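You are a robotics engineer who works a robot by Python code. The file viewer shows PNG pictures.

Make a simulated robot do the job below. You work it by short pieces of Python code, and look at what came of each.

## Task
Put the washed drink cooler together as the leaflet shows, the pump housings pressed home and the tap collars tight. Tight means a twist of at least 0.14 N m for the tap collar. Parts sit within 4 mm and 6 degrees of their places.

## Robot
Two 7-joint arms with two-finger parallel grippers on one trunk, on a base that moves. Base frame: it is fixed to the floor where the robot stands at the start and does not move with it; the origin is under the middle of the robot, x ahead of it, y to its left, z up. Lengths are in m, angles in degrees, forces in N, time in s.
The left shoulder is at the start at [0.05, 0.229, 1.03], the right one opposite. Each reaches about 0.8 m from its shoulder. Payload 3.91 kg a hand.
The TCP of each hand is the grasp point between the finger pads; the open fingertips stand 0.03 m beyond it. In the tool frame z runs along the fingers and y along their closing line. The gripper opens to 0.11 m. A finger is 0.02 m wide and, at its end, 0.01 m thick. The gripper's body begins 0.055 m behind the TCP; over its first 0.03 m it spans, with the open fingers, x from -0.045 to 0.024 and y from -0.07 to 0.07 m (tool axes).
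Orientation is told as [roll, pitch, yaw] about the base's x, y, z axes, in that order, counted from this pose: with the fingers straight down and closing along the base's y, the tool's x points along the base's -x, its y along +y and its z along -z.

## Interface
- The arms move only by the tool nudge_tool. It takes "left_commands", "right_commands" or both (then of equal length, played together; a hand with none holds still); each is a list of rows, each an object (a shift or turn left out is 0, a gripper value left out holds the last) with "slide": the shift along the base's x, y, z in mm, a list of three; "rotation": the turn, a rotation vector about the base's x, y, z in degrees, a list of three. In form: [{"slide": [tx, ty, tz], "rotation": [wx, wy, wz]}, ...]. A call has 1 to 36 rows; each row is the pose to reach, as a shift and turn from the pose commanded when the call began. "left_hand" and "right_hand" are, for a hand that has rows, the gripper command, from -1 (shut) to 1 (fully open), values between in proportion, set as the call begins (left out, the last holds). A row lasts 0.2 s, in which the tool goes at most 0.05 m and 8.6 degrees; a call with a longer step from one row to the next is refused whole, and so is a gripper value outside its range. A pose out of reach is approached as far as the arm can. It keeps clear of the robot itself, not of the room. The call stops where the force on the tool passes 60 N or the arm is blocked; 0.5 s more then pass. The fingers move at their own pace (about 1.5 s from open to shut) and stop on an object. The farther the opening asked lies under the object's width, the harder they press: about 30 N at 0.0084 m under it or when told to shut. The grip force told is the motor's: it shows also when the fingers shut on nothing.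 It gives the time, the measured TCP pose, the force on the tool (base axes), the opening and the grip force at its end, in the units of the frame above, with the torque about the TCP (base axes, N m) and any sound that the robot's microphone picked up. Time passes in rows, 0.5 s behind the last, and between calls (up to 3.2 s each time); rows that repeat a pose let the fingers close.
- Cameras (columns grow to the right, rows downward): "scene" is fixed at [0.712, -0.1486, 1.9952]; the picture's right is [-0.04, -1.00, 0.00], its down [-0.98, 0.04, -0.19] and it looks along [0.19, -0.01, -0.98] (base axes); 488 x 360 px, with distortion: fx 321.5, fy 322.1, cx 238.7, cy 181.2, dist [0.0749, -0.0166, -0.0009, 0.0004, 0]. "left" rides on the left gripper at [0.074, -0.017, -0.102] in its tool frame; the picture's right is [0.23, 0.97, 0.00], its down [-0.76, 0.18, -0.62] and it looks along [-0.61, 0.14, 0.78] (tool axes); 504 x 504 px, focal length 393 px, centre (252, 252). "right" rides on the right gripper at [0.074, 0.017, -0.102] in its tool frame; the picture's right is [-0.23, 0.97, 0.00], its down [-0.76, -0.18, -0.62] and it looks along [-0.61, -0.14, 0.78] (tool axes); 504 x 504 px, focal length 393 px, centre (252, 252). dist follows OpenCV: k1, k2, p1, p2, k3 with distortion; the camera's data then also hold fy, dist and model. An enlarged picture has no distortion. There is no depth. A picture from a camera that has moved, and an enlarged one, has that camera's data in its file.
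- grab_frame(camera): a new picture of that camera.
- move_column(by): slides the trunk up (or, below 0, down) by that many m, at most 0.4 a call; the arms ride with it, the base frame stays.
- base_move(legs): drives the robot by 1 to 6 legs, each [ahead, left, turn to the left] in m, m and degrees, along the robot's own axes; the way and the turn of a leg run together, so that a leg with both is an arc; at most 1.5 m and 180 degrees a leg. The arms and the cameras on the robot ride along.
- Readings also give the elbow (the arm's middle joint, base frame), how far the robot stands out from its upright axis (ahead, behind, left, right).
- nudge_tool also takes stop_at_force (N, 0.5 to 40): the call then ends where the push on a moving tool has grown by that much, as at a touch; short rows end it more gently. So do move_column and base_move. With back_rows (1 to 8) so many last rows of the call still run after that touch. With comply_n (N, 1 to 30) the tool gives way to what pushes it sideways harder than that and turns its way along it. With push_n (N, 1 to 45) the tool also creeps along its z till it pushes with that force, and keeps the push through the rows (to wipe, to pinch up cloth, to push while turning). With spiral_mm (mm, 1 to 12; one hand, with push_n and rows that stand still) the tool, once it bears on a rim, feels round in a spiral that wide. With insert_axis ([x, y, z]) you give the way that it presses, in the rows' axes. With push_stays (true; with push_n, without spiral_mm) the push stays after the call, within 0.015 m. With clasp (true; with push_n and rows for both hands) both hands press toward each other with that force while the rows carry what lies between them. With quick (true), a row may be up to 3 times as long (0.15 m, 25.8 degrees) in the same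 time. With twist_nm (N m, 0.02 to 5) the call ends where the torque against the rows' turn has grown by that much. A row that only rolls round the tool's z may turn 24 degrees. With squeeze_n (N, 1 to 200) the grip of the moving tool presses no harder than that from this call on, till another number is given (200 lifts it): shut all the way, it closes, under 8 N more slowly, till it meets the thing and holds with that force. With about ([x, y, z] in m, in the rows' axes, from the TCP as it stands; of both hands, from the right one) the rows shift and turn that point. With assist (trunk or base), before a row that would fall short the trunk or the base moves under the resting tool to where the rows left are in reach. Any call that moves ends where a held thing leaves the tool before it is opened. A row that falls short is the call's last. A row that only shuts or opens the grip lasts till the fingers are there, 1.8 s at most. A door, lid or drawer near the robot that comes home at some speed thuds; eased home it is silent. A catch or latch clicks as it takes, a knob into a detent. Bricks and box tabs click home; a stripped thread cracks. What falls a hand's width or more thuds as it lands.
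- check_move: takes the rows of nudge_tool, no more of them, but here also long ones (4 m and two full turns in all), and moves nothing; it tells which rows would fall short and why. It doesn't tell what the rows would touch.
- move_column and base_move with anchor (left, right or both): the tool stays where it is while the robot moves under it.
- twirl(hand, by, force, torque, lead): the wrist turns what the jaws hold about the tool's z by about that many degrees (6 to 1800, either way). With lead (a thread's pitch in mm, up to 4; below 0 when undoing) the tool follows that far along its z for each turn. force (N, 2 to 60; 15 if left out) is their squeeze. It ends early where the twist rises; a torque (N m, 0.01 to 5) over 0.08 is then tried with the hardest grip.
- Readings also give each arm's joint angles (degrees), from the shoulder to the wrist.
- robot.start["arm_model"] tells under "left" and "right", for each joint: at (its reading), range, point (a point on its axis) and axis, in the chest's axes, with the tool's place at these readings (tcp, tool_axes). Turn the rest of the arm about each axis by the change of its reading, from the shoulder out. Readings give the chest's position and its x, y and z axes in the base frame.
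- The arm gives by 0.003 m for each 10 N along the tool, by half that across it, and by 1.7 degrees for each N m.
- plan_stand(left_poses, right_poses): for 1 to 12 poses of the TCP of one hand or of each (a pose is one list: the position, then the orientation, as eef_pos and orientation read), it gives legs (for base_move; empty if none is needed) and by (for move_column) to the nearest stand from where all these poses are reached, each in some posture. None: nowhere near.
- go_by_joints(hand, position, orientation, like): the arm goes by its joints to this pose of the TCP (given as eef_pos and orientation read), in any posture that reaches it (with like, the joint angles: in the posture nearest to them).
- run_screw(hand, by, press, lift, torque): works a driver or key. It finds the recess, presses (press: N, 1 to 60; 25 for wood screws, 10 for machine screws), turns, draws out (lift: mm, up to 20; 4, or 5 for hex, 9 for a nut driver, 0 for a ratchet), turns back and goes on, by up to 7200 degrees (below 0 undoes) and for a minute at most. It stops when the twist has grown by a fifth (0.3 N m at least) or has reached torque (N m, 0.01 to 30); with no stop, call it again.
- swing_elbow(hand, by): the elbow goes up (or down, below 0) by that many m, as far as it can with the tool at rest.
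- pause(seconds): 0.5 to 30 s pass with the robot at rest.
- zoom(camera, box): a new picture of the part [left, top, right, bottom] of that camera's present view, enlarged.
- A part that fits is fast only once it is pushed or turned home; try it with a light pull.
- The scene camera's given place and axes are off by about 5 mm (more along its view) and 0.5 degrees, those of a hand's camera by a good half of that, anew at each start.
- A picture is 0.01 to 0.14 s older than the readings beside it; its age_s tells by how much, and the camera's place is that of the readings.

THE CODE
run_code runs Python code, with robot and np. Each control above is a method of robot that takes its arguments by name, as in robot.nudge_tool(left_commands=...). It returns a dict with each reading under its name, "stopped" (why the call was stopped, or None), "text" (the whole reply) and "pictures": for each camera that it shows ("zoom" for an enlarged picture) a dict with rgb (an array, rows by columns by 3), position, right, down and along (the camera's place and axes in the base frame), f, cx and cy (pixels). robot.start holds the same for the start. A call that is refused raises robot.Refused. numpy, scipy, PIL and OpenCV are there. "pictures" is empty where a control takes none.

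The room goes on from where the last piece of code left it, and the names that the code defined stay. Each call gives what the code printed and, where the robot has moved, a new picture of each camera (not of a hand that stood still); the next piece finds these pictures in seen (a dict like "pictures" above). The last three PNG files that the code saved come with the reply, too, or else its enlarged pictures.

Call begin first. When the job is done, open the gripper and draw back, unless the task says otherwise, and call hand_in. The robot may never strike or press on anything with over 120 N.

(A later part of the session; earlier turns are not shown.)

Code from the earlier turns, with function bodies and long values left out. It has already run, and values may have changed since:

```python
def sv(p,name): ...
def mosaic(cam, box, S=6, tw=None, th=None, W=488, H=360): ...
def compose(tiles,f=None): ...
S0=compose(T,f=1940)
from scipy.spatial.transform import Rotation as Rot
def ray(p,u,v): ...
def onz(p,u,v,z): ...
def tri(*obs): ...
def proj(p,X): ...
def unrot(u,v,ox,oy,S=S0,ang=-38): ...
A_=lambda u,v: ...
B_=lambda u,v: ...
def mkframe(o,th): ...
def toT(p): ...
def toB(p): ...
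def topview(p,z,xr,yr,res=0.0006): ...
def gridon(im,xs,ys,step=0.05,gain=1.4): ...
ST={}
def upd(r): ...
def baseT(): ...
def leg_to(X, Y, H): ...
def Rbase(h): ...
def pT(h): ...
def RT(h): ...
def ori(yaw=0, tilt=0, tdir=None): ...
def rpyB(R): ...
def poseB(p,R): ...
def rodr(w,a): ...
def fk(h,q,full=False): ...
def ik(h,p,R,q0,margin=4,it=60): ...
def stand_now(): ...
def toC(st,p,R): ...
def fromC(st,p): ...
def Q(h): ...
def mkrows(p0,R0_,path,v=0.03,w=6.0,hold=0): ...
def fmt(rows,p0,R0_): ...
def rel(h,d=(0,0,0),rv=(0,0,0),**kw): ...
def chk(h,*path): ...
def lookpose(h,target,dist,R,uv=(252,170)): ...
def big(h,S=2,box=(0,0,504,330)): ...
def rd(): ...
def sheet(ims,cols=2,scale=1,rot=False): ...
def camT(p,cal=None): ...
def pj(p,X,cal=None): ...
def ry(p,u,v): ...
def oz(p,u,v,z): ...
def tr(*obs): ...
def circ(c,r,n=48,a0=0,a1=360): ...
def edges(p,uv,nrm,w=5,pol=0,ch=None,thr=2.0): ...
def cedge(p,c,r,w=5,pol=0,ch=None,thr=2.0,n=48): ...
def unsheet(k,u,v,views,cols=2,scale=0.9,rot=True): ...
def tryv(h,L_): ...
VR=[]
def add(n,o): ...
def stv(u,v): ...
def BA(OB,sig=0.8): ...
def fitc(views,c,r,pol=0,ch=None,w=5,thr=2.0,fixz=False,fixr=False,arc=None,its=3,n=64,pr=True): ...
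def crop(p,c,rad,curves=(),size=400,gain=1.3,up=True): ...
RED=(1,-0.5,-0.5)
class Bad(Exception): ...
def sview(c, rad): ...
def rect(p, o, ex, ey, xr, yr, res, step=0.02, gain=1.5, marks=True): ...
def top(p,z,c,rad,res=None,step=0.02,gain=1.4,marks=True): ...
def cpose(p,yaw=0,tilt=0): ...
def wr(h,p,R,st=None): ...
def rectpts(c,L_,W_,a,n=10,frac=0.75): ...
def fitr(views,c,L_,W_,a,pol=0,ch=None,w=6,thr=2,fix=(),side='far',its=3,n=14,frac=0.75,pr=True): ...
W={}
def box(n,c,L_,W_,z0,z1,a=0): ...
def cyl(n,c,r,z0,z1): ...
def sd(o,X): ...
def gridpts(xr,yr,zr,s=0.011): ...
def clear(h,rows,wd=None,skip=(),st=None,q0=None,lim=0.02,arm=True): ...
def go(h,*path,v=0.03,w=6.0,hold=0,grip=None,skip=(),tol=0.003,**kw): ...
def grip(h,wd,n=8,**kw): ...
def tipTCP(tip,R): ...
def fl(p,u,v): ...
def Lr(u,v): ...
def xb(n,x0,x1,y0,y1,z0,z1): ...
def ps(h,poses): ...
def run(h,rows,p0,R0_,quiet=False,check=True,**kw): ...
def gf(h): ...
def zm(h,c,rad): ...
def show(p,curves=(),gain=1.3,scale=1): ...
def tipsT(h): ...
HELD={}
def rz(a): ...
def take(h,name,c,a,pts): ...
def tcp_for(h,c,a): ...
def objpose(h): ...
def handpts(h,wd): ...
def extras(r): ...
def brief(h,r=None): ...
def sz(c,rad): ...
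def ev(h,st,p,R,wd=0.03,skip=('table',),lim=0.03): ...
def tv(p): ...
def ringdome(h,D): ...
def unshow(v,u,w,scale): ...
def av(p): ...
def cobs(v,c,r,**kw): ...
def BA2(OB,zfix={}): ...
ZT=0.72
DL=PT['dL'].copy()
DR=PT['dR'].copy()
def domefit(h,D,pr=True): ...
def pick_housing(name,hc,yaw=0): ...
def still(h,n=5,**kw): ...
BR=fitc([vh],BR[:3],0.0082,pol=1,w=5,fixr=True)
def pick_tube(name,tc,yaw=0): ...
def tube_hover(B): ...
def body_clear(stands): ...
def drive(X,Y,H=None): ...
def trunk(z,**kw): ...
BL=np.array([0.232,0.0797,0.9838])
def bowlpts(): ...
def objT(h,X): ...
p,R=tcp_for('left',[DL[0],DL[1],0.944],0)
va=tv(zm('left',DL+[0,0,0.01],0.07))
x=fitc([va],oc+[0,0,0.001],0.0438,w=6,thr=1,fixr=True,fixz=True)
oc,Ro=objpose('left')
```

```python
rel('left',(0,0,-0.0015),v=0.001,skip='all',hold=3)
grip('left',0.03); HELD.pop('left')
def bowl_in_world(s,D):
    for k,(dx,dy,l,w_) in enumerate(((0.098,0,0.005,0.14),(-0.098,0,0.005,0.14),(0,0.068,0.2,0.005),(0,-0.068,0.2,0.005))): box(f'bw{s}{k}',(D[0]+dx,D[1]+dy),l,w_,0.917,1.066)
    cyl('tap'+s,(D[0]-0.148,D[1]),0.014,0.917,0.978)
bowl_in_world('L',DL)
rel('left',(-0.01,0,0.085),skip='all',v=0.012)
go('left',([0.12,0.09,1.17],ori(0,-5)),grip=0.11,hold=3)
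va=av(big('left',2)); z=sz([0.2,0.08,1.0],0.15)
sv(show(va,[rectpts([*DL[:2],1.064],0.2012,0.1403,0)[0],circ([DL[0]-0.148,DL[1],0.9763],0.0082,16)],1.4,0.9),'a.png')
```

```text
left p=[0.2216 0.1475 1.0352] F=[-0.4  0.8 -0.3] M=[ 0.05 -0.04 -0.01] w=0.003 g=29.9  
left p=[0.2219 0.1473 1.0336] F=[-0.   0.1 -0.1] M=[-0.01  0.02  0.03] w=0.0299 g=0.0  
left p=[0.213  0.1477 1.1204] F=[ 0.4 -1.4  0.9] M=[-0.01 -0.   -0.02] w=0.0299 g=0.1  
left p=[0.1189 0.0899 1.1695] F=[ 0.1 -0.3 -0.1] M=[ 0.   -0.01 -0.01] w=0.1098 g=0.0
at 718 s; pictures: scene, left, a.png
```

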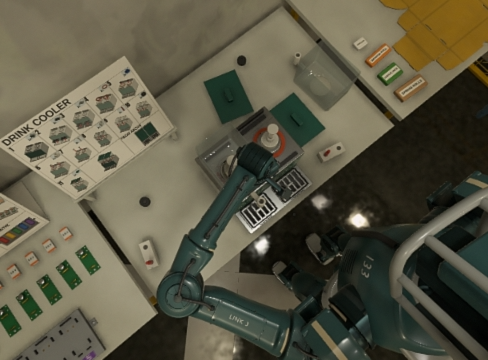

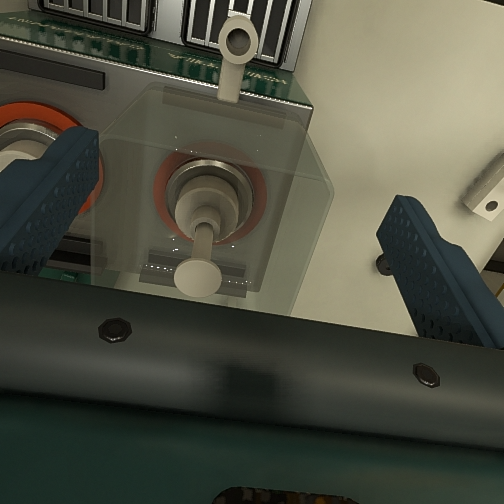

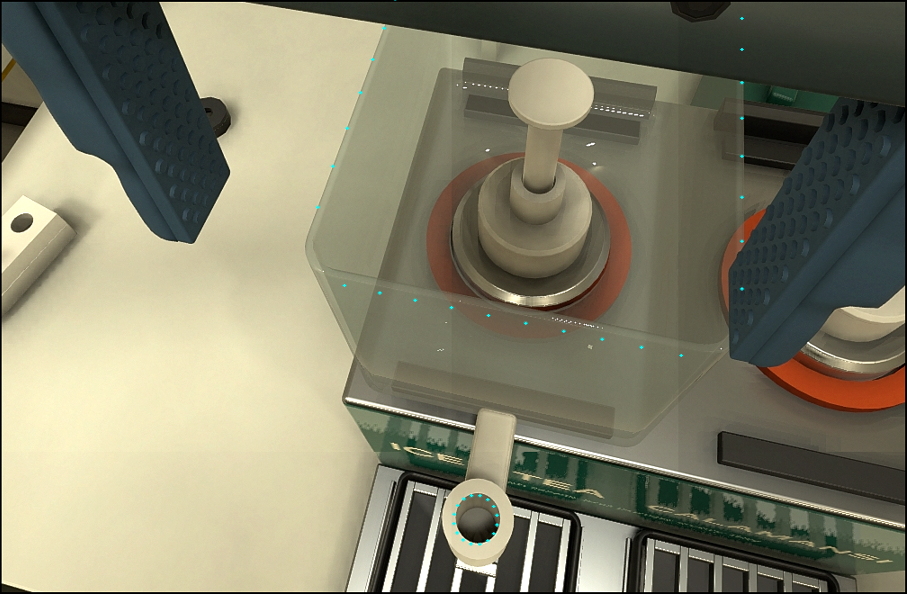

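```python
go('left',([0.08,0.16,1.17],ori(0,0)),grip=0.04)
drive(-0.31,-0.42); drive(-0.31,-0.45,-30); drive(-0.28,-0.45)
go('left',([0.22,-0.42,1.13],ori(-90,0)),([0.33,-0.43,1.05],ori(-176,8)),([0.35,-0.43,0.97],ori(-176,8)),hold=3,w=8); print(Q('left'))
vb2=av(big('left',2))
bh2=fitc([vb2,S0,av(VR[5])],[0.323,-0.459,0.721],0.0438,w=14,thr=1,fixr=True)
b2=fitr([vb2,S0,av(VR[5]),av(VR[4])],[*bh2[:2],0.867],0.2012,0.1403,3.5,w=10,thr=0.8,side='far',its=3,pol=1,fix=(2,3,4))
t2_=fitc([S0,av(VR[5])],[0.474,-0.452,0.7793],0.0082,pol=1,w=8,fixz=True); print(np.degrees(np.arctan2(t2_[1]-bh2[1],t2_[0]-bh2[0])),np.hypot(*(t2_[:2]-bh2[:2])))
sv(show(vb2,[rectpts(b2[:3],b2[3],b2[4],b2[5])[0],circ(bh2[:3],bh2[3])],1.4,0.9),'a.png')
```

```text
left p=[0.0809 0.1586 1.1691] F=[-0.7 -0.3  0.4] M=[ 0.   -0.01  0.02] w=0.051 g=0.0  
stand [-0.31  -0.423  0.22   1.274]
stand [ -0.309  -0.452 -30.38    1.275]
stand [ -0.282  -0.446 -30.18    1.276]
left p=[ 0.3497 -0.4295  0.9719] F=[ 0.  -0.2 -0.2] M=[-0.02  0.   -0.04] w=0.0403 g=0.1  
[  77.6   45.2  -90.    65.8   92.   -82.9 -125.7]
circle [ 0.3281 -0.4646  0.7211  0.0433] n [22, 64, 61] med px 0.7
rect [ 0.328  -0.4653  0.867   0.2012  0.1403  5.0271] [22, 25, 26, 0] 0.27
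circle [ 0.4753 -0.4516  0.7793  0.0082] n [64, 64] med px 0.27
5.031696150936973 0.14769292187571476
at 733 s; pictures: scene, right, left, a.png
```

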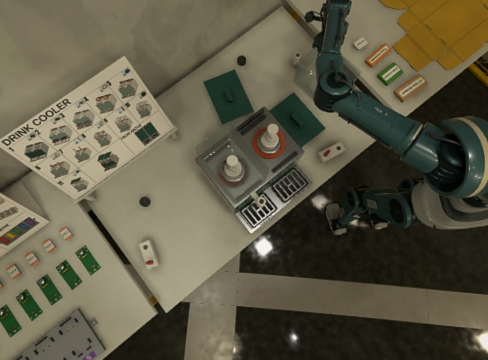

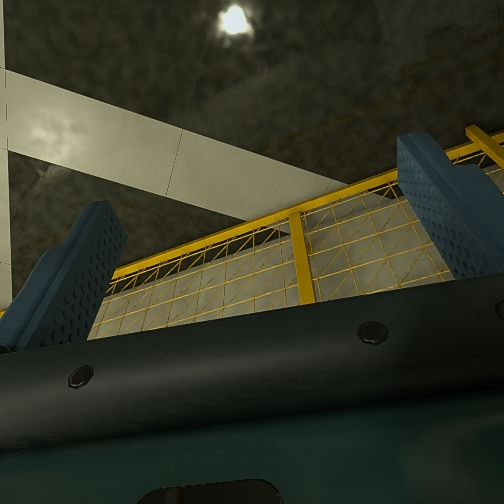

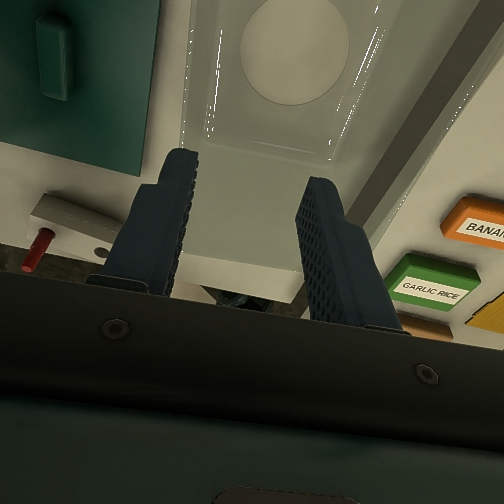

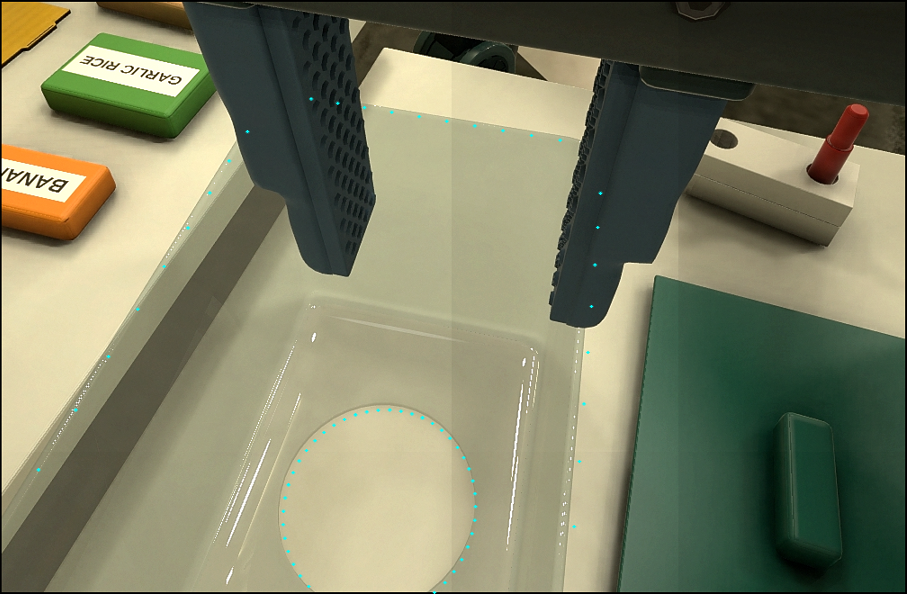

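```python
bc=np.array([0.3275,-0.4657,ZT]); R=ori(-175,10); g=bc+rz(185)@[-0.010,-0.068,0.118]; box('bowl2',bc,0.2,0.14,ZT,0.868,5)
go('left',(g+[0,0,0.09],R),hold=1)
r=go('left',(g,R),v=0.005,stop_at_force=3,skip=('bowl2',),hold=1); assert not r['stopped']
grip('left',0,squeeze_n=200)
HELD['left']=dict(n='bowl2',c=R.T@(bc-g),R=R.T@rz(185),pts=bowlpts()); W.pop('bowl2'); W.pop('tap2')
rel('left',(0,0,0.025),skip='all',v=0.005,hold=5)
oc,Ro=objpose('left'); print(oc,Rot.from_matrix(Ro@rz(-185)).as_rotvec(degrees=True))
va=tv(big('left',2))
x=fitc([va],oc+[0,0,0.001],0.0438,w=12,thr=1,fixr=True)
sv(show(va,[objT('left',rectpts([0,0,0.147],0.2012,0.1403,0)[0]),objT('left',circ([0,0,0.001],0.0438))],1.4,0.8),'a.png')
```

```text
left p=[ 0.3326 -0.3977  0.9257] F=[1.2 0.3 0.6] M=[-0.   -0.02  0.  ] w=0.0403 g=0.1  
left p=[ 0.3312 -0.3969  0.8388] F=[-0.9 -0.4  0.2] M=[ 0.01  0.   -0.03] w=0.0403 g=0.0  
left p=[ 0.3312 -0.3971  0.8388] F=[-0.  -0.3  0.1] M=[0.06 0.02 0.02] w=0.0031 g=29.7  
left p=[ 0.3325 -0.3967  0.8634] F=[-0.1 -0.2 -4. ] M=[0.25 0.04 0.04] w=0.0031 g=29.7  
[ 0.3282 -0.4651  0.7453] [0.0894 0.1082 0.0025]
circle [ 0.328  -0.4662  0.7427  0.0438] n [62] med px 0.83
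at 743 s; pictures: scene, left, a.png
```

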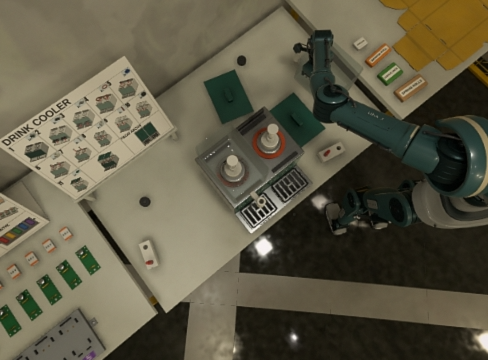

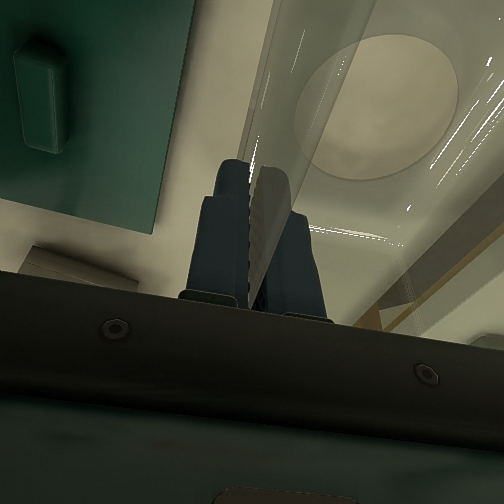

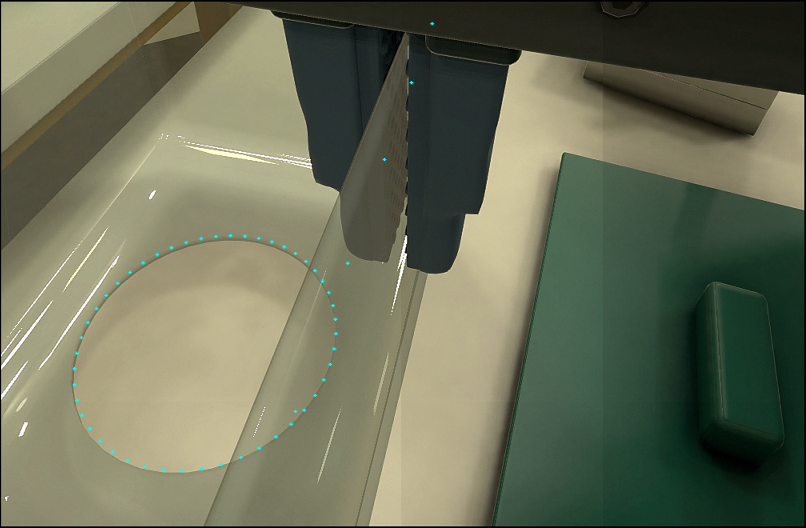

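```python
p,R=tcp_for('left',[0.31,-0.465,0.95],185); go('left',(p,R),v=0.02,skip=('table',))
path=[tcp_for('left',[0.27,-0.46,1.075],185)]+[tcp_for('left',[0.26,-0.42,1.075],a) for a in(215,245,275,305,335,360)]
go('left',*path,v=0.02,w=4); print(Q('left'),ST['left_elbow'])
p,R=tcp_for('left',[0.2,-0.42,1.08],-30); go('left',(p,R),v=0.02,w=4)
drive(-0.30,-0.45,0); print(objpose('left')[0])
p,R=tcp_for('left',[0.2,-0.2,1.08],0); go('left',(p,R),v=0.02,w=4)
drive(-0.29,-0.36)
p,R=tcp_for('left',[DR[0],DR[1],1.075],0); print(wr('left',p,R)); go('left',(p,R),v=0.02,hold=4); print(Q('left'))
oc,Ro=objpose('left'); print(oc,Rot.from_matrix(Ro).as_rotvec(degrees=True))
va=tv(big('left',2)); x=fitc([va],oc+[0,0,0.001],0.0438,w=8,thr=1,fixr=True)
sv(show(va,[objT('left',circ([0,0,0.001],0.0438)),circ([*BR[:2],1.053],0.0169,24)],1.4,0.8),'a.png')
```

```text
left p=[ 0.3147 -0.3968  1.0683] F=[ 0.8  0.  -4.2] M=[0.29 0.   0.02] w=0.0031 g=30.2  
left p=[ 0.2488 -0.4878  1.1939] F=[ 0.7 -0.  -4.3] M=[-0.27  0.    0.01] w=0.0031 g=30.6  
[ 100.9   48.   -85.3  102.3   89.8 -100.2   84. ] [1.0822, -0.392, 1.322]
left p=[ 0.1558 -0.4729  1.1961] F=[-0.6  0.7 -4.7] M=[-0.28  0.14  0.  ] w=0.0031 g=29.9  
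stand [-0.301 -0.446  0.02   1.276]
[ 0.1023 -0.1855  1.0794]
left p=[ 0.1891 -0.2665  1.1974] F=[ 0.   0.9 -4.5] M=[-0.27 -0.01  0.01] w=0.0031 g=30.1  
near {('left', 'held', 'tubeR'): 0.025}
stand [-0.288 -0.366 -0.48   1.276]
(0.438, 0.104)
left p=[ 0.2231 -0.1479  1.1942] F=[ 0.3  0.2 -4.3] M=[-0.26 -0.01 -0.03] w=0.0031 g=29.8  
[ 98.4  44.9 -82.4  95.4  89.4 -96.6  50.7]
[ 0.2328 -0.0798  1.0762] [-0.0001  0.1     0.12  ]
circle [ 0.2317 -0.0798  1.0753  0.0438] n [56] med px 0.31
at 767 s; pictures: scene, right, left, a.png
```

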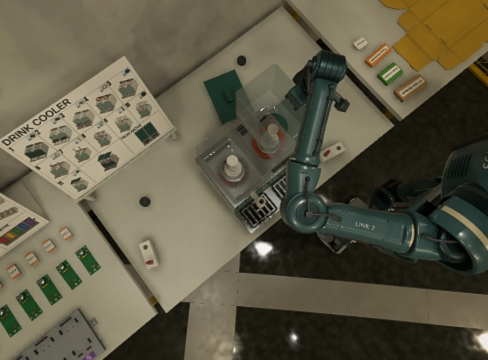

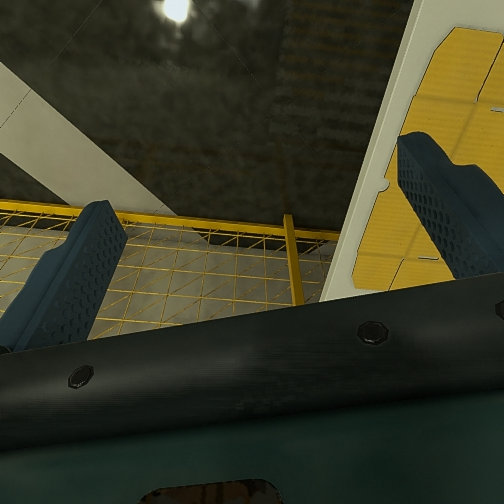

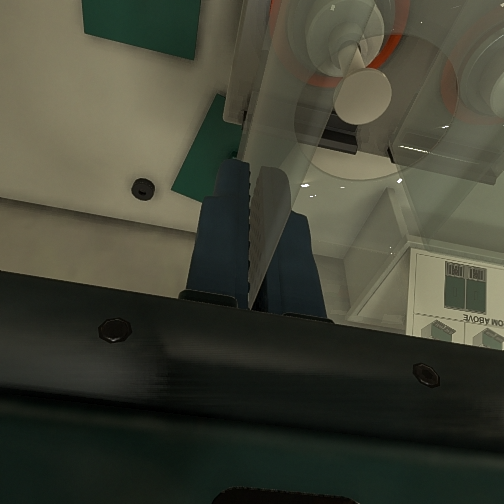

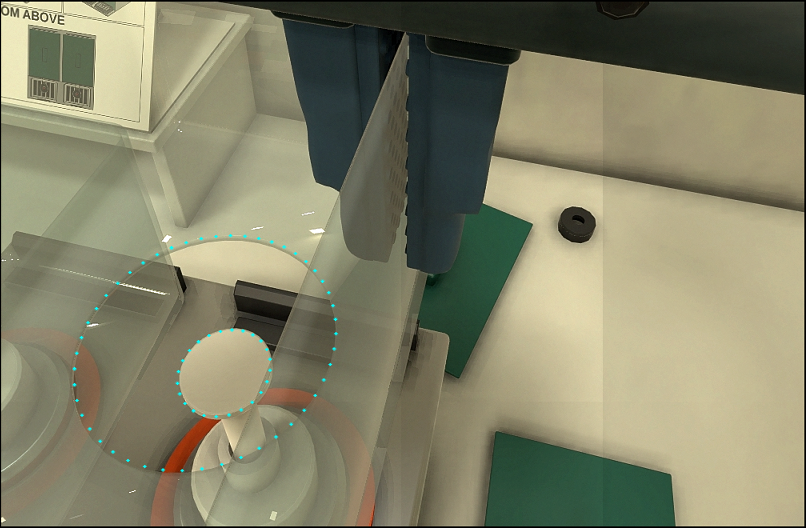

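```python
p,R=tcp_for('left',[DR[0],DR[1]-0.0003,0.944],0); r=go('left',(p,R),v=0.005,hold=3,stop_at_force=3,skip='all')
oc,Ro=objpose('left'); print(oc,Rot.from_matrix(Ro).as_rotvec(degrees=True))
va=tv(zm('left',DR+[0,0,0.01],0.07)); x=fitc([va],oc+[0,0,0.000],0.0438,w=6,thr=1,fixr=True,fixz=True)
hs=fitc([va],[*BR[:2],0.9838],0.013,w=6,thr=1,fixr=True,fixz=True)
sv(show(va,[circ(oc,0.0438),circ(DR,0.0386),circ([*BR[:2],0.9838],0.013,24)],1.4,1.5),'a.png')
```

```text
left p=[ 0.2216 -0.1501  1.06  ] F=[ 0.2  0.2 -4.9] M=[-0.29  0.03  0.02] w=0.0031 g=29.9  
[ 0.2314 -0.0821  0.942 ] [-0.    0.1   0.02]
circle [ 0.231  -0.0813  0.942   0.0438] n [46] med px 0.66
circle [ 0.2308 -0.0824  0.9838  0.013 ] n [40] med px 1.06
at 773 s; pictures: scene, left, a.png
```

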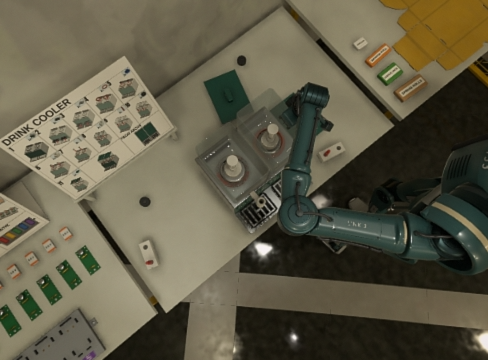

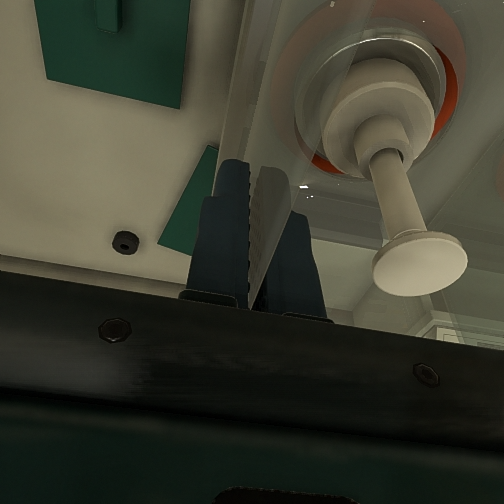

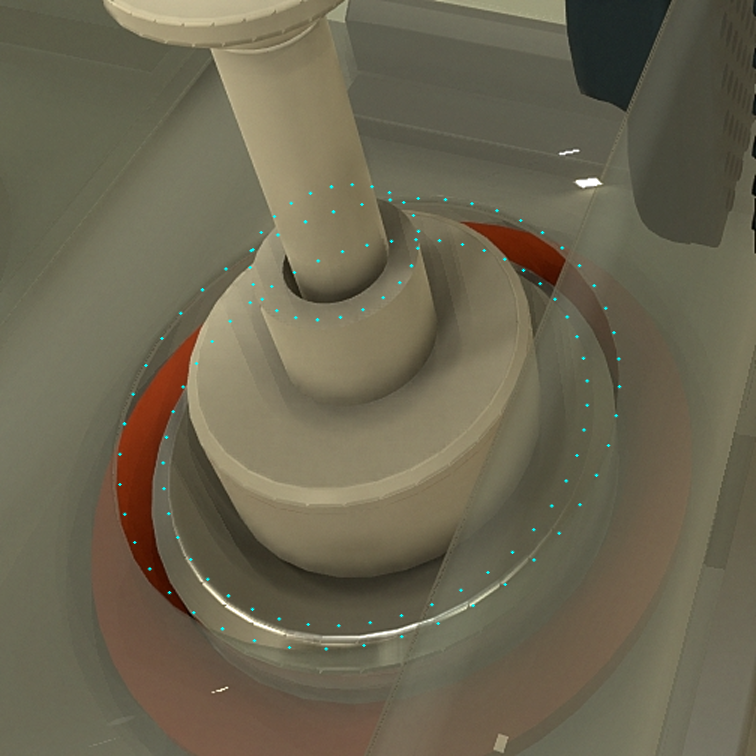

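```python
r=rel('left',(0,0,-0.035),v=0.002,stop_at_force=6,skip='all'); oc,Ro=objpose('left'); print(oc,Rot.from_matrix(Ro).as_rotvec(degrees=True))
assert oc[2]<0.9205
rel('left',(0,0,-0.0015),v=0.001,skip='all',hold=3)
grip('left',0.03); HELD.pop('left'); bowl_in_world('R',DR)
rel('left',(-0.01,0,0.085),skip='all',v=0.012)
go('left',([0.10,-0.03,1.19],ori(-10,-5)),grip=0.11,hold=3)
va=av(big('left',2))
TL=fitc([va],[DL[0]-0.148,DL[1],0.9763],0.0082,pol=1,w=8,fixz=True); TR_=fitc([va],[DR[0]-0.148,DR[1],0.9763],0.0082,pol=1,w=8,fixz=True)
sv(show(va,[rectpts([*DR[:2],1.064],0.2012,0.1403,0)[0],rectpts([*DL[:2],1.064],0.2012,0.1403,0)[0],circ(TL[:3],0.0082,16),circ(TR_[:3],0.0082,16)],1.4,0.9),'a.png')
```

```text
left p=[ 0.223  -0.1507  1.0373] F=[-0.3 -0.2 -2.6] M=[-0.22 -0.13 -0.01] w=0.0031 g=29.4 STOP stopped in row 16 (left hand): the force on the tool changed by as much as was asked 
[ 0.2335 -0.0825  0.9195] [ 0.0983 -0.2001 -0.0625]
left p=[ 0.2218 -0.1495  1.0373] F=[ 0.2  0.2 -0.2] M=[-0.26 -0.08  0.02] w=0.0031 g=30.2  
left p=[ 0.2214 -0.149   1.0352] F=[ 0.1 -0.2 -0.1] M=[-0.02  0.01  0.  ] w=0.0299 g=0.2  
left p=[ 0.2116 -0.1487  1.1197] F=[-0.5  1.   0.5] M=[-0.01 -0.02  0.  ] w=0.0299 g=0.3  
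left p=[ 0.0997 -0.0306  1.1914] F=[-0.3  0.5  0.2] M=[ 0.01 -0.01  0.  ] w=0.1101 g=0.1  
circle [0.0855 0.0789 0.9763 0.0083] n [64] med px 0.01
circle [ 0.0839 -0.0816  0.9763  0.0083] n [64] med px 0.01
at 784 s; pictures: scene, left, a.png
```

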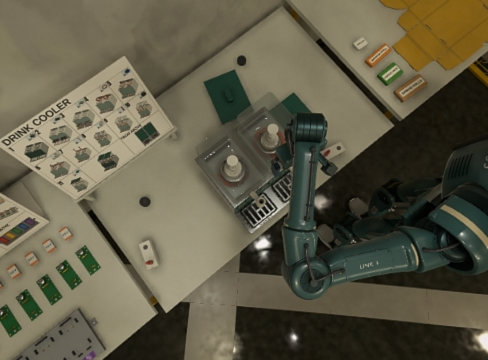

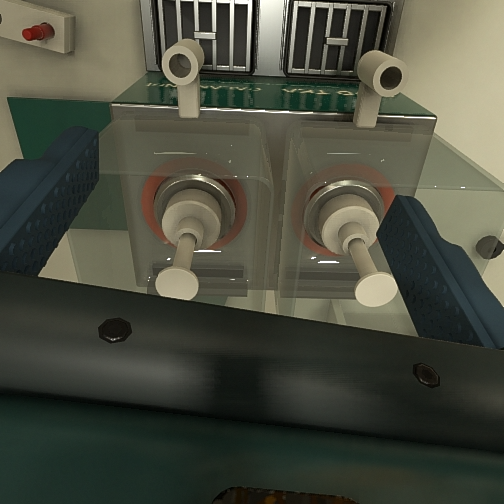

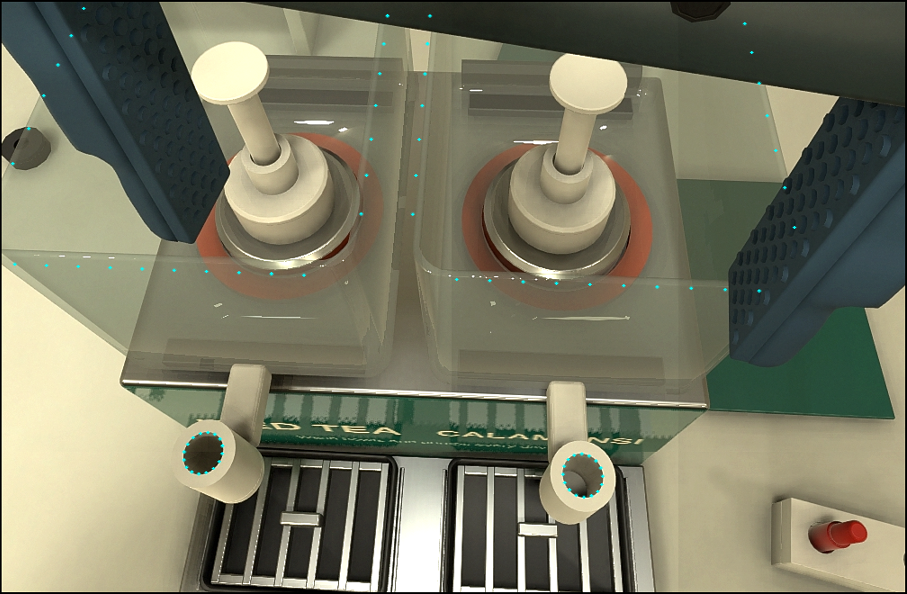

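```python
for s,D in(('L',DL),('R',DR)):
    for k,(dx,dy,l,w_) in enumerate(((0.098,0,0.005,0.14),(-0.098,0,0.005,0.14),(0,0.068,0.2,0.005),(0,-0.068,0.2,0.005))): box(f'bw{s}{k}',(D[0]+dx,D[1]+dy),l,w_,0.917,1.068)
go('left',([0.04,-0.22,1.15],ori(0,0)),grip=0.04)
drive(-0.33,-0.48); trunk(1.22)
pc=np.array([0.083,-0.272,0.80])
go('left',([0.06,-0.33,1.0],ori(0,15)),([0.06,-0.285,0.86],ori(0,15)),hold=2); va=av(zm('left',pc-[0,0,0.02],0.04))
go('left',([0.07,-0.31,0.86],ori(70,15)),hold=2); vb=av(zm('left',pc-[0,0,0.02],0.04))
def redaxis(v):
    im=v['rgb'].astype(float); m=(im[...,0]>1.9*im[...,1]+8); ys,xs=np.nonzero(m); pts=np.c_[xs,ys]; c=pts.mean(0); u,s,vt=np.linalg.svd(pts-c,full_matrices=False)
    t=(pts-c)@vt[0]; n=(pts-c)@vt[1]; return c,vt,t,n
sv(sheet([show(v,[pc-np.outer(np.arange(0,0.061,0.01),[0,0,1]),circ(pc,0.005,12)],1.3,1.2) for v in(va,vb)]),'a.png')
```

```text
left p=[ 0.04   -0.2195  1.1487] F=[ 0.1 -0.6  0.3] M=[-0.01  0.05 -0.03] w=0.0406 g=0.0  
stand [-0.332 -0.477 -0.58   1.278]
chest 1.2222
left p=[ 0.0595 -0.2846  0.8582] F=[ 0.4 -0.  -0.6] M=[-0.03 -0.01 -0.02] w=0.0406 g=0.0  
left p=[ 0.0711 -0.3103  0.8612] F=[ 0.1 -0.  -0.3] M=[-0.02  0.03 -0.01] w=0.0406 g=0.0
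at 795 s; pictures: scene, right, left, a.png
```

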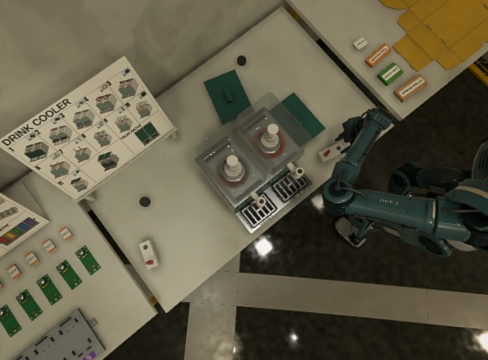

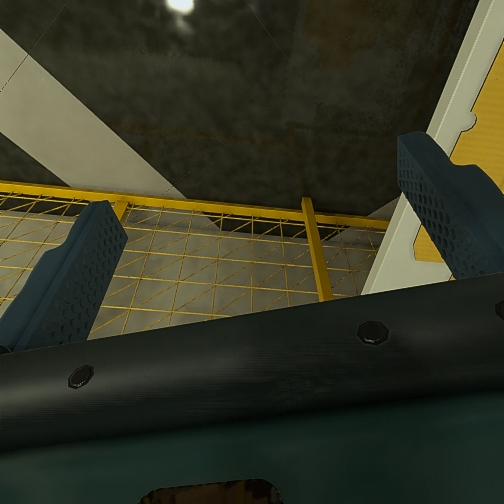

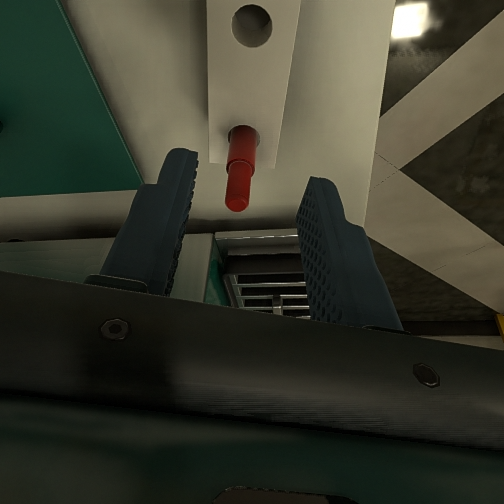

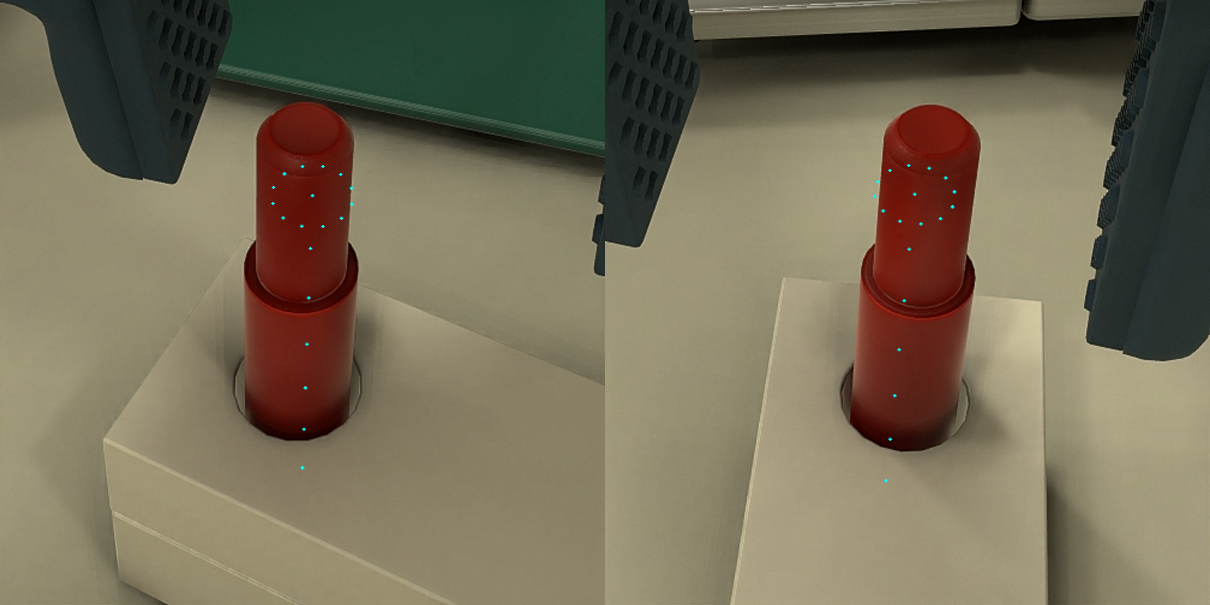

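```python
ptop,e=tr(unshow(va,305,130,1.2),unshow(vb,932-605,129,1.2)); print(ptop,e)
psh,e=tr(unshow(va,301,268,1.2),unshow(vb,917-605,272,1.2)); print(psh,e)
sh=fitc([va,vb],psh,0.0074,w=6,arc='near'); print(tr(unshow(va,297,387,1.2),unshow(vb,905-605,398,1.2)))
PINP=np.concatenate([circ([0,0,-z],0.0074,8) for z in np.linspace(0,0.068,6)])
def pick_pin(name,pt,yaw=0):
    R=ori(yaw,15); g=tipTCP(np.array(pt)+rz(yaw)@[0.002,0,-0.019],R)
    go('left',(g+[0,0,0.04],R),hold=2,grip=0.035)
    v=tv(zm('left',np.array(pt)-[0,0,0.015],0.03)); s=fitc([v],np.array(pt)-[0,0,0.0265],0.0074,w=16,fixz=True,fixr=True,ch=RED,pol=-1,thr=1,arc='near')
    sv(show(v,[circ(s[:3],0.0074,16),np.array(pt)]),'b.png')
    d=np.r_[s[:2]-pt[:2],0]; print('off',d); assert np.linalg.norm(d)<0.004
    d=RT('left')[:,1]*(d@RT('left')[:,1])
    r=go('left',(g+d,R),v=0.005,stop_at_force=3,skip=(name,),hold=1); assert not r['stopped']
    grip('left',0,squeeze_n=25)
    HELD['left']=dict(n=name,c=R.T@(np.array(pt)-g),R=R.T@rz(yaw),pts=PINP); W.pop(name)
    r=rel('left',(0,0,0.04),skip='all',v=0.004,stop_at_force=4,hold=1); assert not r['stopped']
cyl('red2',ptop,0.008,ZT,ptop[2])
go('left',([0.065,-0.29,0.88],ori(0,15)))
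pick_pin('red2',ptop)
oc=objpose('left')[0]; v=tv(zm('left',oc-[0,0,0.04],0.04))
sv(show(v,[oc-np.outer(np.arange(0,0.081,0.01),[0,0,1]),circ(oc-[0,0,0.068],0.0074,16)],1.3,1.2),'a.png')
```

```text
[ 0.0848 -0.2704  0.8093] [0. 0.]
[ 0.0848 -0.2704  0.7835] [0.1 0.1]
circle [ 0.0849 -0.2704  0.7837  0.0076] n [34, 33] med px 0.27
(array([ 0.085 , -0.2703,  0.7568]), array([0.1, 0.1]))
left p=[ 0.0638 -0.2901  0.8792] F=[-0.1 -0.3  0.8] M=[ 0.   -0.01 -0.02] w=0.0406 g=0.1  
left p=[ 0.0795 -0.2688  0.8593] F=[ 0.6  0.  -0.4] M=[-0.03 -0.   -0.04] w=0.0346 g=0.1  
circle [ 0.085  -0.2695  0.7828  0.0074] n [33] med px 0.26
off [0.0003 0.0009 0.    ]
left p=[ 0.079  -0.2706  0.8196] F=[0.8 0.3 0.2] M=[ 0.    0.   -0.01] w=0.0346 g=0.0  
left p=[ 0.079  -0.2707  0.8196] F=[-0.  -0.2 -0. ] M=[0.01 0.   0.03] w=0.0111 g=21.1  
left p=[ 0.0785 -0.2711  0.8606] F=[-0.  -0.4 -0.3] M=[-0.02  0.01  0.03] w=0.0111 g=21.8
at 805 s; pictures: scene, left, b.png, a.png
```

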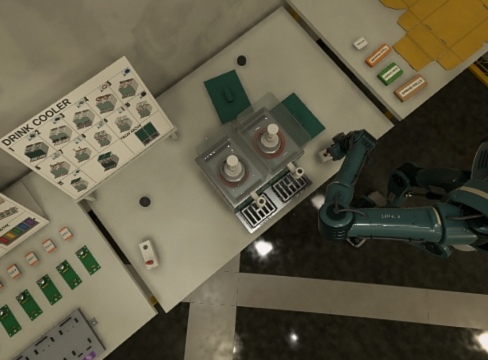

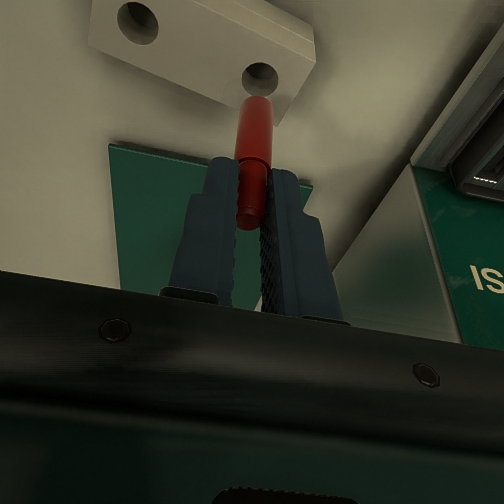

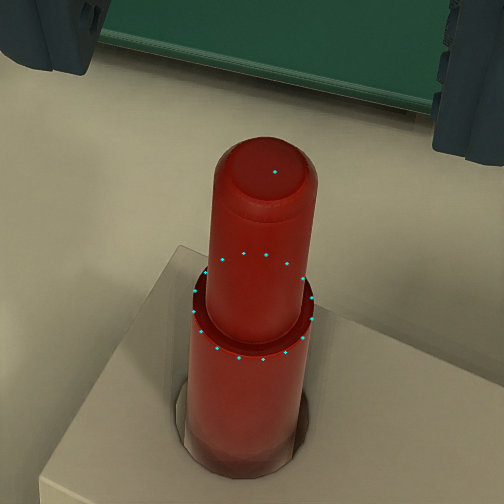

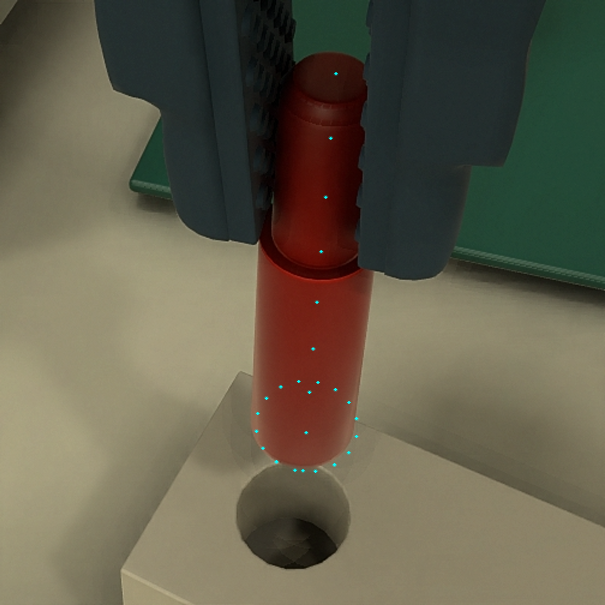

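```python
def pin_hover(T):
    p,R=tcp_for('left',T[:3]+[0,0,0.067+0.022],0); print(p,wr('left',p,R))
    go('left',([p[0]-0.02,p[1],1.10],R),(p,R),hold=3)
    oc=objpose('left')[0]; v=tv(zm('left',T[:3]+[0,0,0.035],0.04))
    b=fitc([v],T[:3],0.0083,pol=1,w=14,fixr=True,fixz=True,arc='near'); b2=fitc([v],b[:3],0.0083,pol=1,w=4,fixr=True,arc='near')
    s=fitc([v],oc-[0,0,0.0256],0.0075,w=10,fixr=True,fixz=True,arc='near'); print(oc)
    sv(show(v,[circ(b[:3],0.0083,24),circ(s[:3],0.0075,16),s[:3]-np.outer(np.arange(0,0.061,0.01),[0,0,1]),circ(s[:3]-[0,0,0.039],0.0075,16)],1.3,1.4),'a.png'); return b,s,oc
go('left',([0.04,-0.27,1.10],None)); drive(-0.33,-0.28)
TR_=np.array([0.0845,-0.0816,0.9763]); b,s,oc=pin_hover(TR_)
```

```text
left p=[ 0.0403 -0.2712  1.0994] F=[-0.8 -0.  -0.7] M=[ 0.   -0.01  0.01] w=0.0111 g=21.5  
stand [-0.326 -0.28  -0.18   1.226]
[ 0.0787 -0.0816  1.0753] (0.308, 0.033)
left p=[ 0.0763 -0.0815  1.0747] F=[-0.2 -0.  -0.1] M=[ 0.01 -0.02  0.  ] w=0.0111 g=21.2  
circle [ 0.0831 -0.0816  0.9763  0.0083] n [34] med px 0.02
circle [ 0.0826 -0.0816  0.9772  0.0083] n [34] med px 0.05
circle [ 0.0816 -0.0813  1.0392  0.0075] n [24] med px 0.14
[ 0.0821 -0.0815  1.0648]
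at 812 s; pictures: scene, right, left, a.png
```

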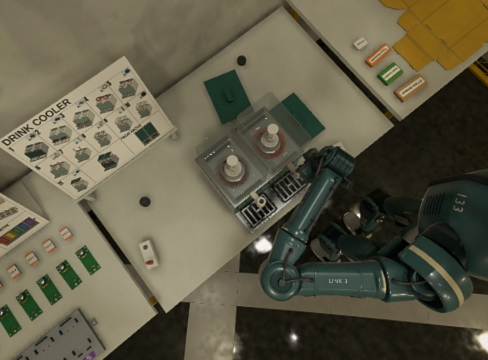

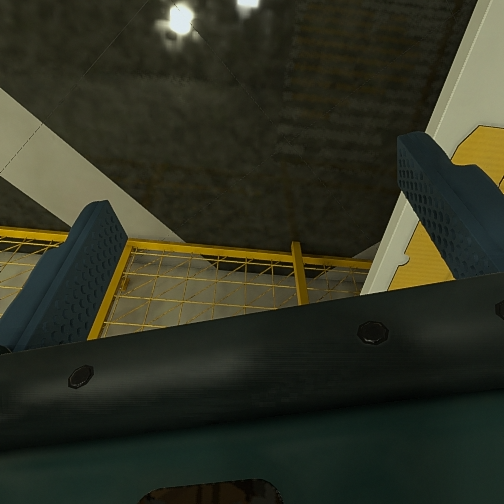

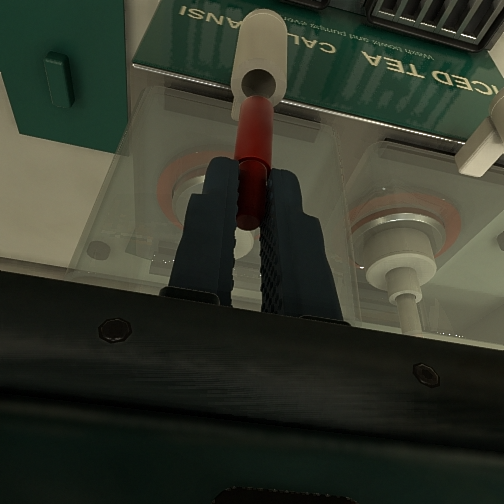

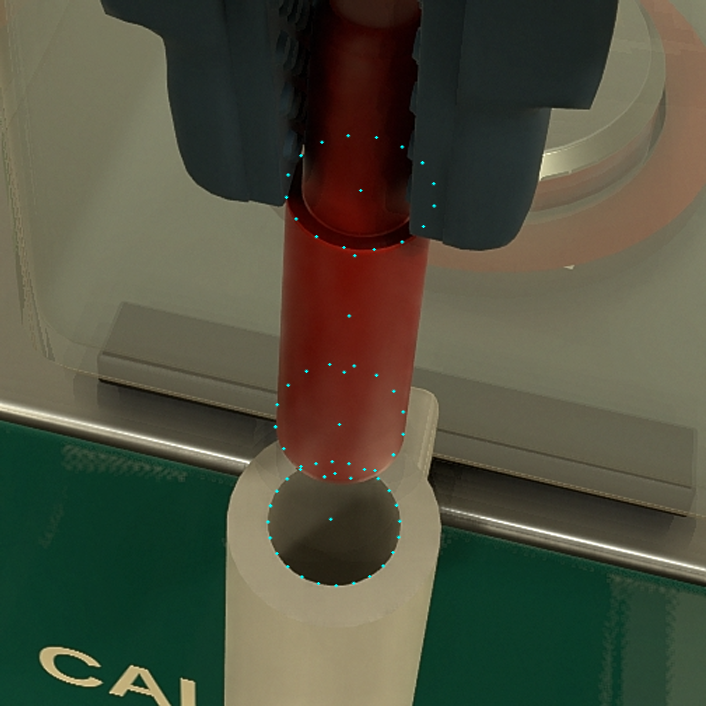

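```python
rel('left',(0.0011,-0.0003,-0.014),v=0.005,skip='all',quiet=True,hold=1)
r=rel('left',(0,0,-0.06),v=0.002,stop_at_force=2.5,skip='all'); oc=objpose('left')[0]; print(oc,'end z',oc[2]-0.067,'tip',tipsT('left')[:,2].min())
v=tv(zm('left',TR_+[0,0,0.005],0.035)); sv(show(v,gain=1.3),'a.png')
```

```text
left p=[ 0.0798 -0.0819  1.0113] F=[-1.1 -0.1  0.5] M=[-0.    0.03 -0.06] w=0.0111 g=21.5 STOP stopped in row 27 (left hand): the force on the tool changed by as much as was asked 
[ 0.0856 -0.0819  1.0014] end z 0.9343525614221024 tip 0.9797152477644525
at 819 s; pictures: scene, left, a.png
```

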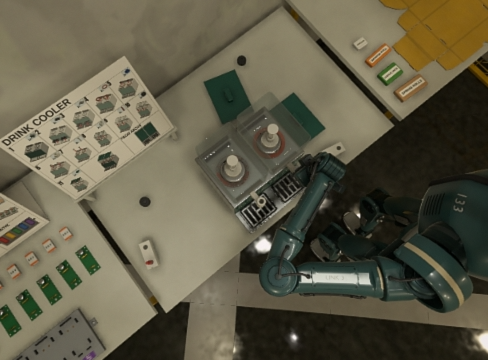

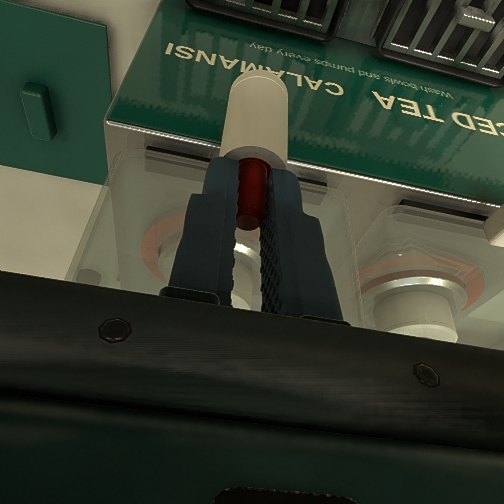

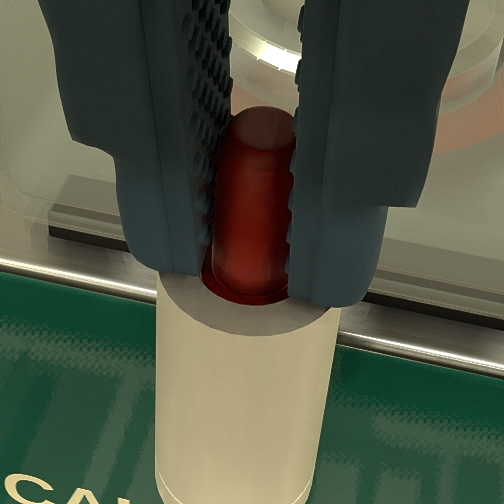

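```python
grip('left',0.035); HELD.pop('left'); cyl('pinTR',TR_,0.006,0.97,1.002)
rel('left',(-0.01,0,0.04),skip='all',v=0.01,hold=2)
v=tv(zm('left',TR_+[0,0,0.01],0.03)); sv(show(v,[circ(TR_,0.014,24),TR_+np.outer([0.01,0.02,0.025],[0,0,1])],gain=1.3),'c.png')
go('left',([0.02,-0.02,1.12],None)); drive(-0.30,0.24)
pc=np.array([0.181,0.516,0.8093]); cyl('red1',pc,0.008,ZT,0.81)
go('left',([0.14,0.50,1.0],ori(0,15)),([0.15,0.505,0.87],ori(0,15)),hold=2); va=av(zm('left',pc-[0,0,0.02],0.04))
go('left',([0.16,0.49,0.87],ori(50,15)),hold=2); vb=av(zm('left',pc-[0,0,0.02],0.04))
sv(sheet([show(v,[pc-np.outer(np.arange(0,0.061,0.01),[0,0,1]),circ(pc,0.005,12)],1.3,1) for v in(va,vb)]),'a.png')
```

```text
left p=[ 0.0798 -0.0819  1.0113] F=[ 0.  -0.1 -0.1] M=[0.05 0.01 0.02] w=0.0349 g=0.1  
left p=[ 0.0687 -0.0823  1.0517] F=[ 0.2  0.1 -0.1] M=[-0.02  0.    0.02] w=0.0349 g=0.1  
left p=[ 0.0181 -0.019   1.1193] F=[-0.1 -0.1  0.5] M=[-0.01 -0.   -0.02] w=0.0349 g=0.0  
stand [-0.302  0.234 -0.38   1.226]
left p=[0.1483 0.5056 0.8705] F=[ 0.3 -0.2 -0.3] M=[ 0.03  0.04 -0.01] w=0.0349 g=0.0  
left p=[0.163  0.4907 0.8695] F=[-0.1 -0.3 -0.4] M=[-0.02  0.01  0.  ] w=0.0349 g=0.2
at 834 s; pictures: scene, right, left, c.png, a.png
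```

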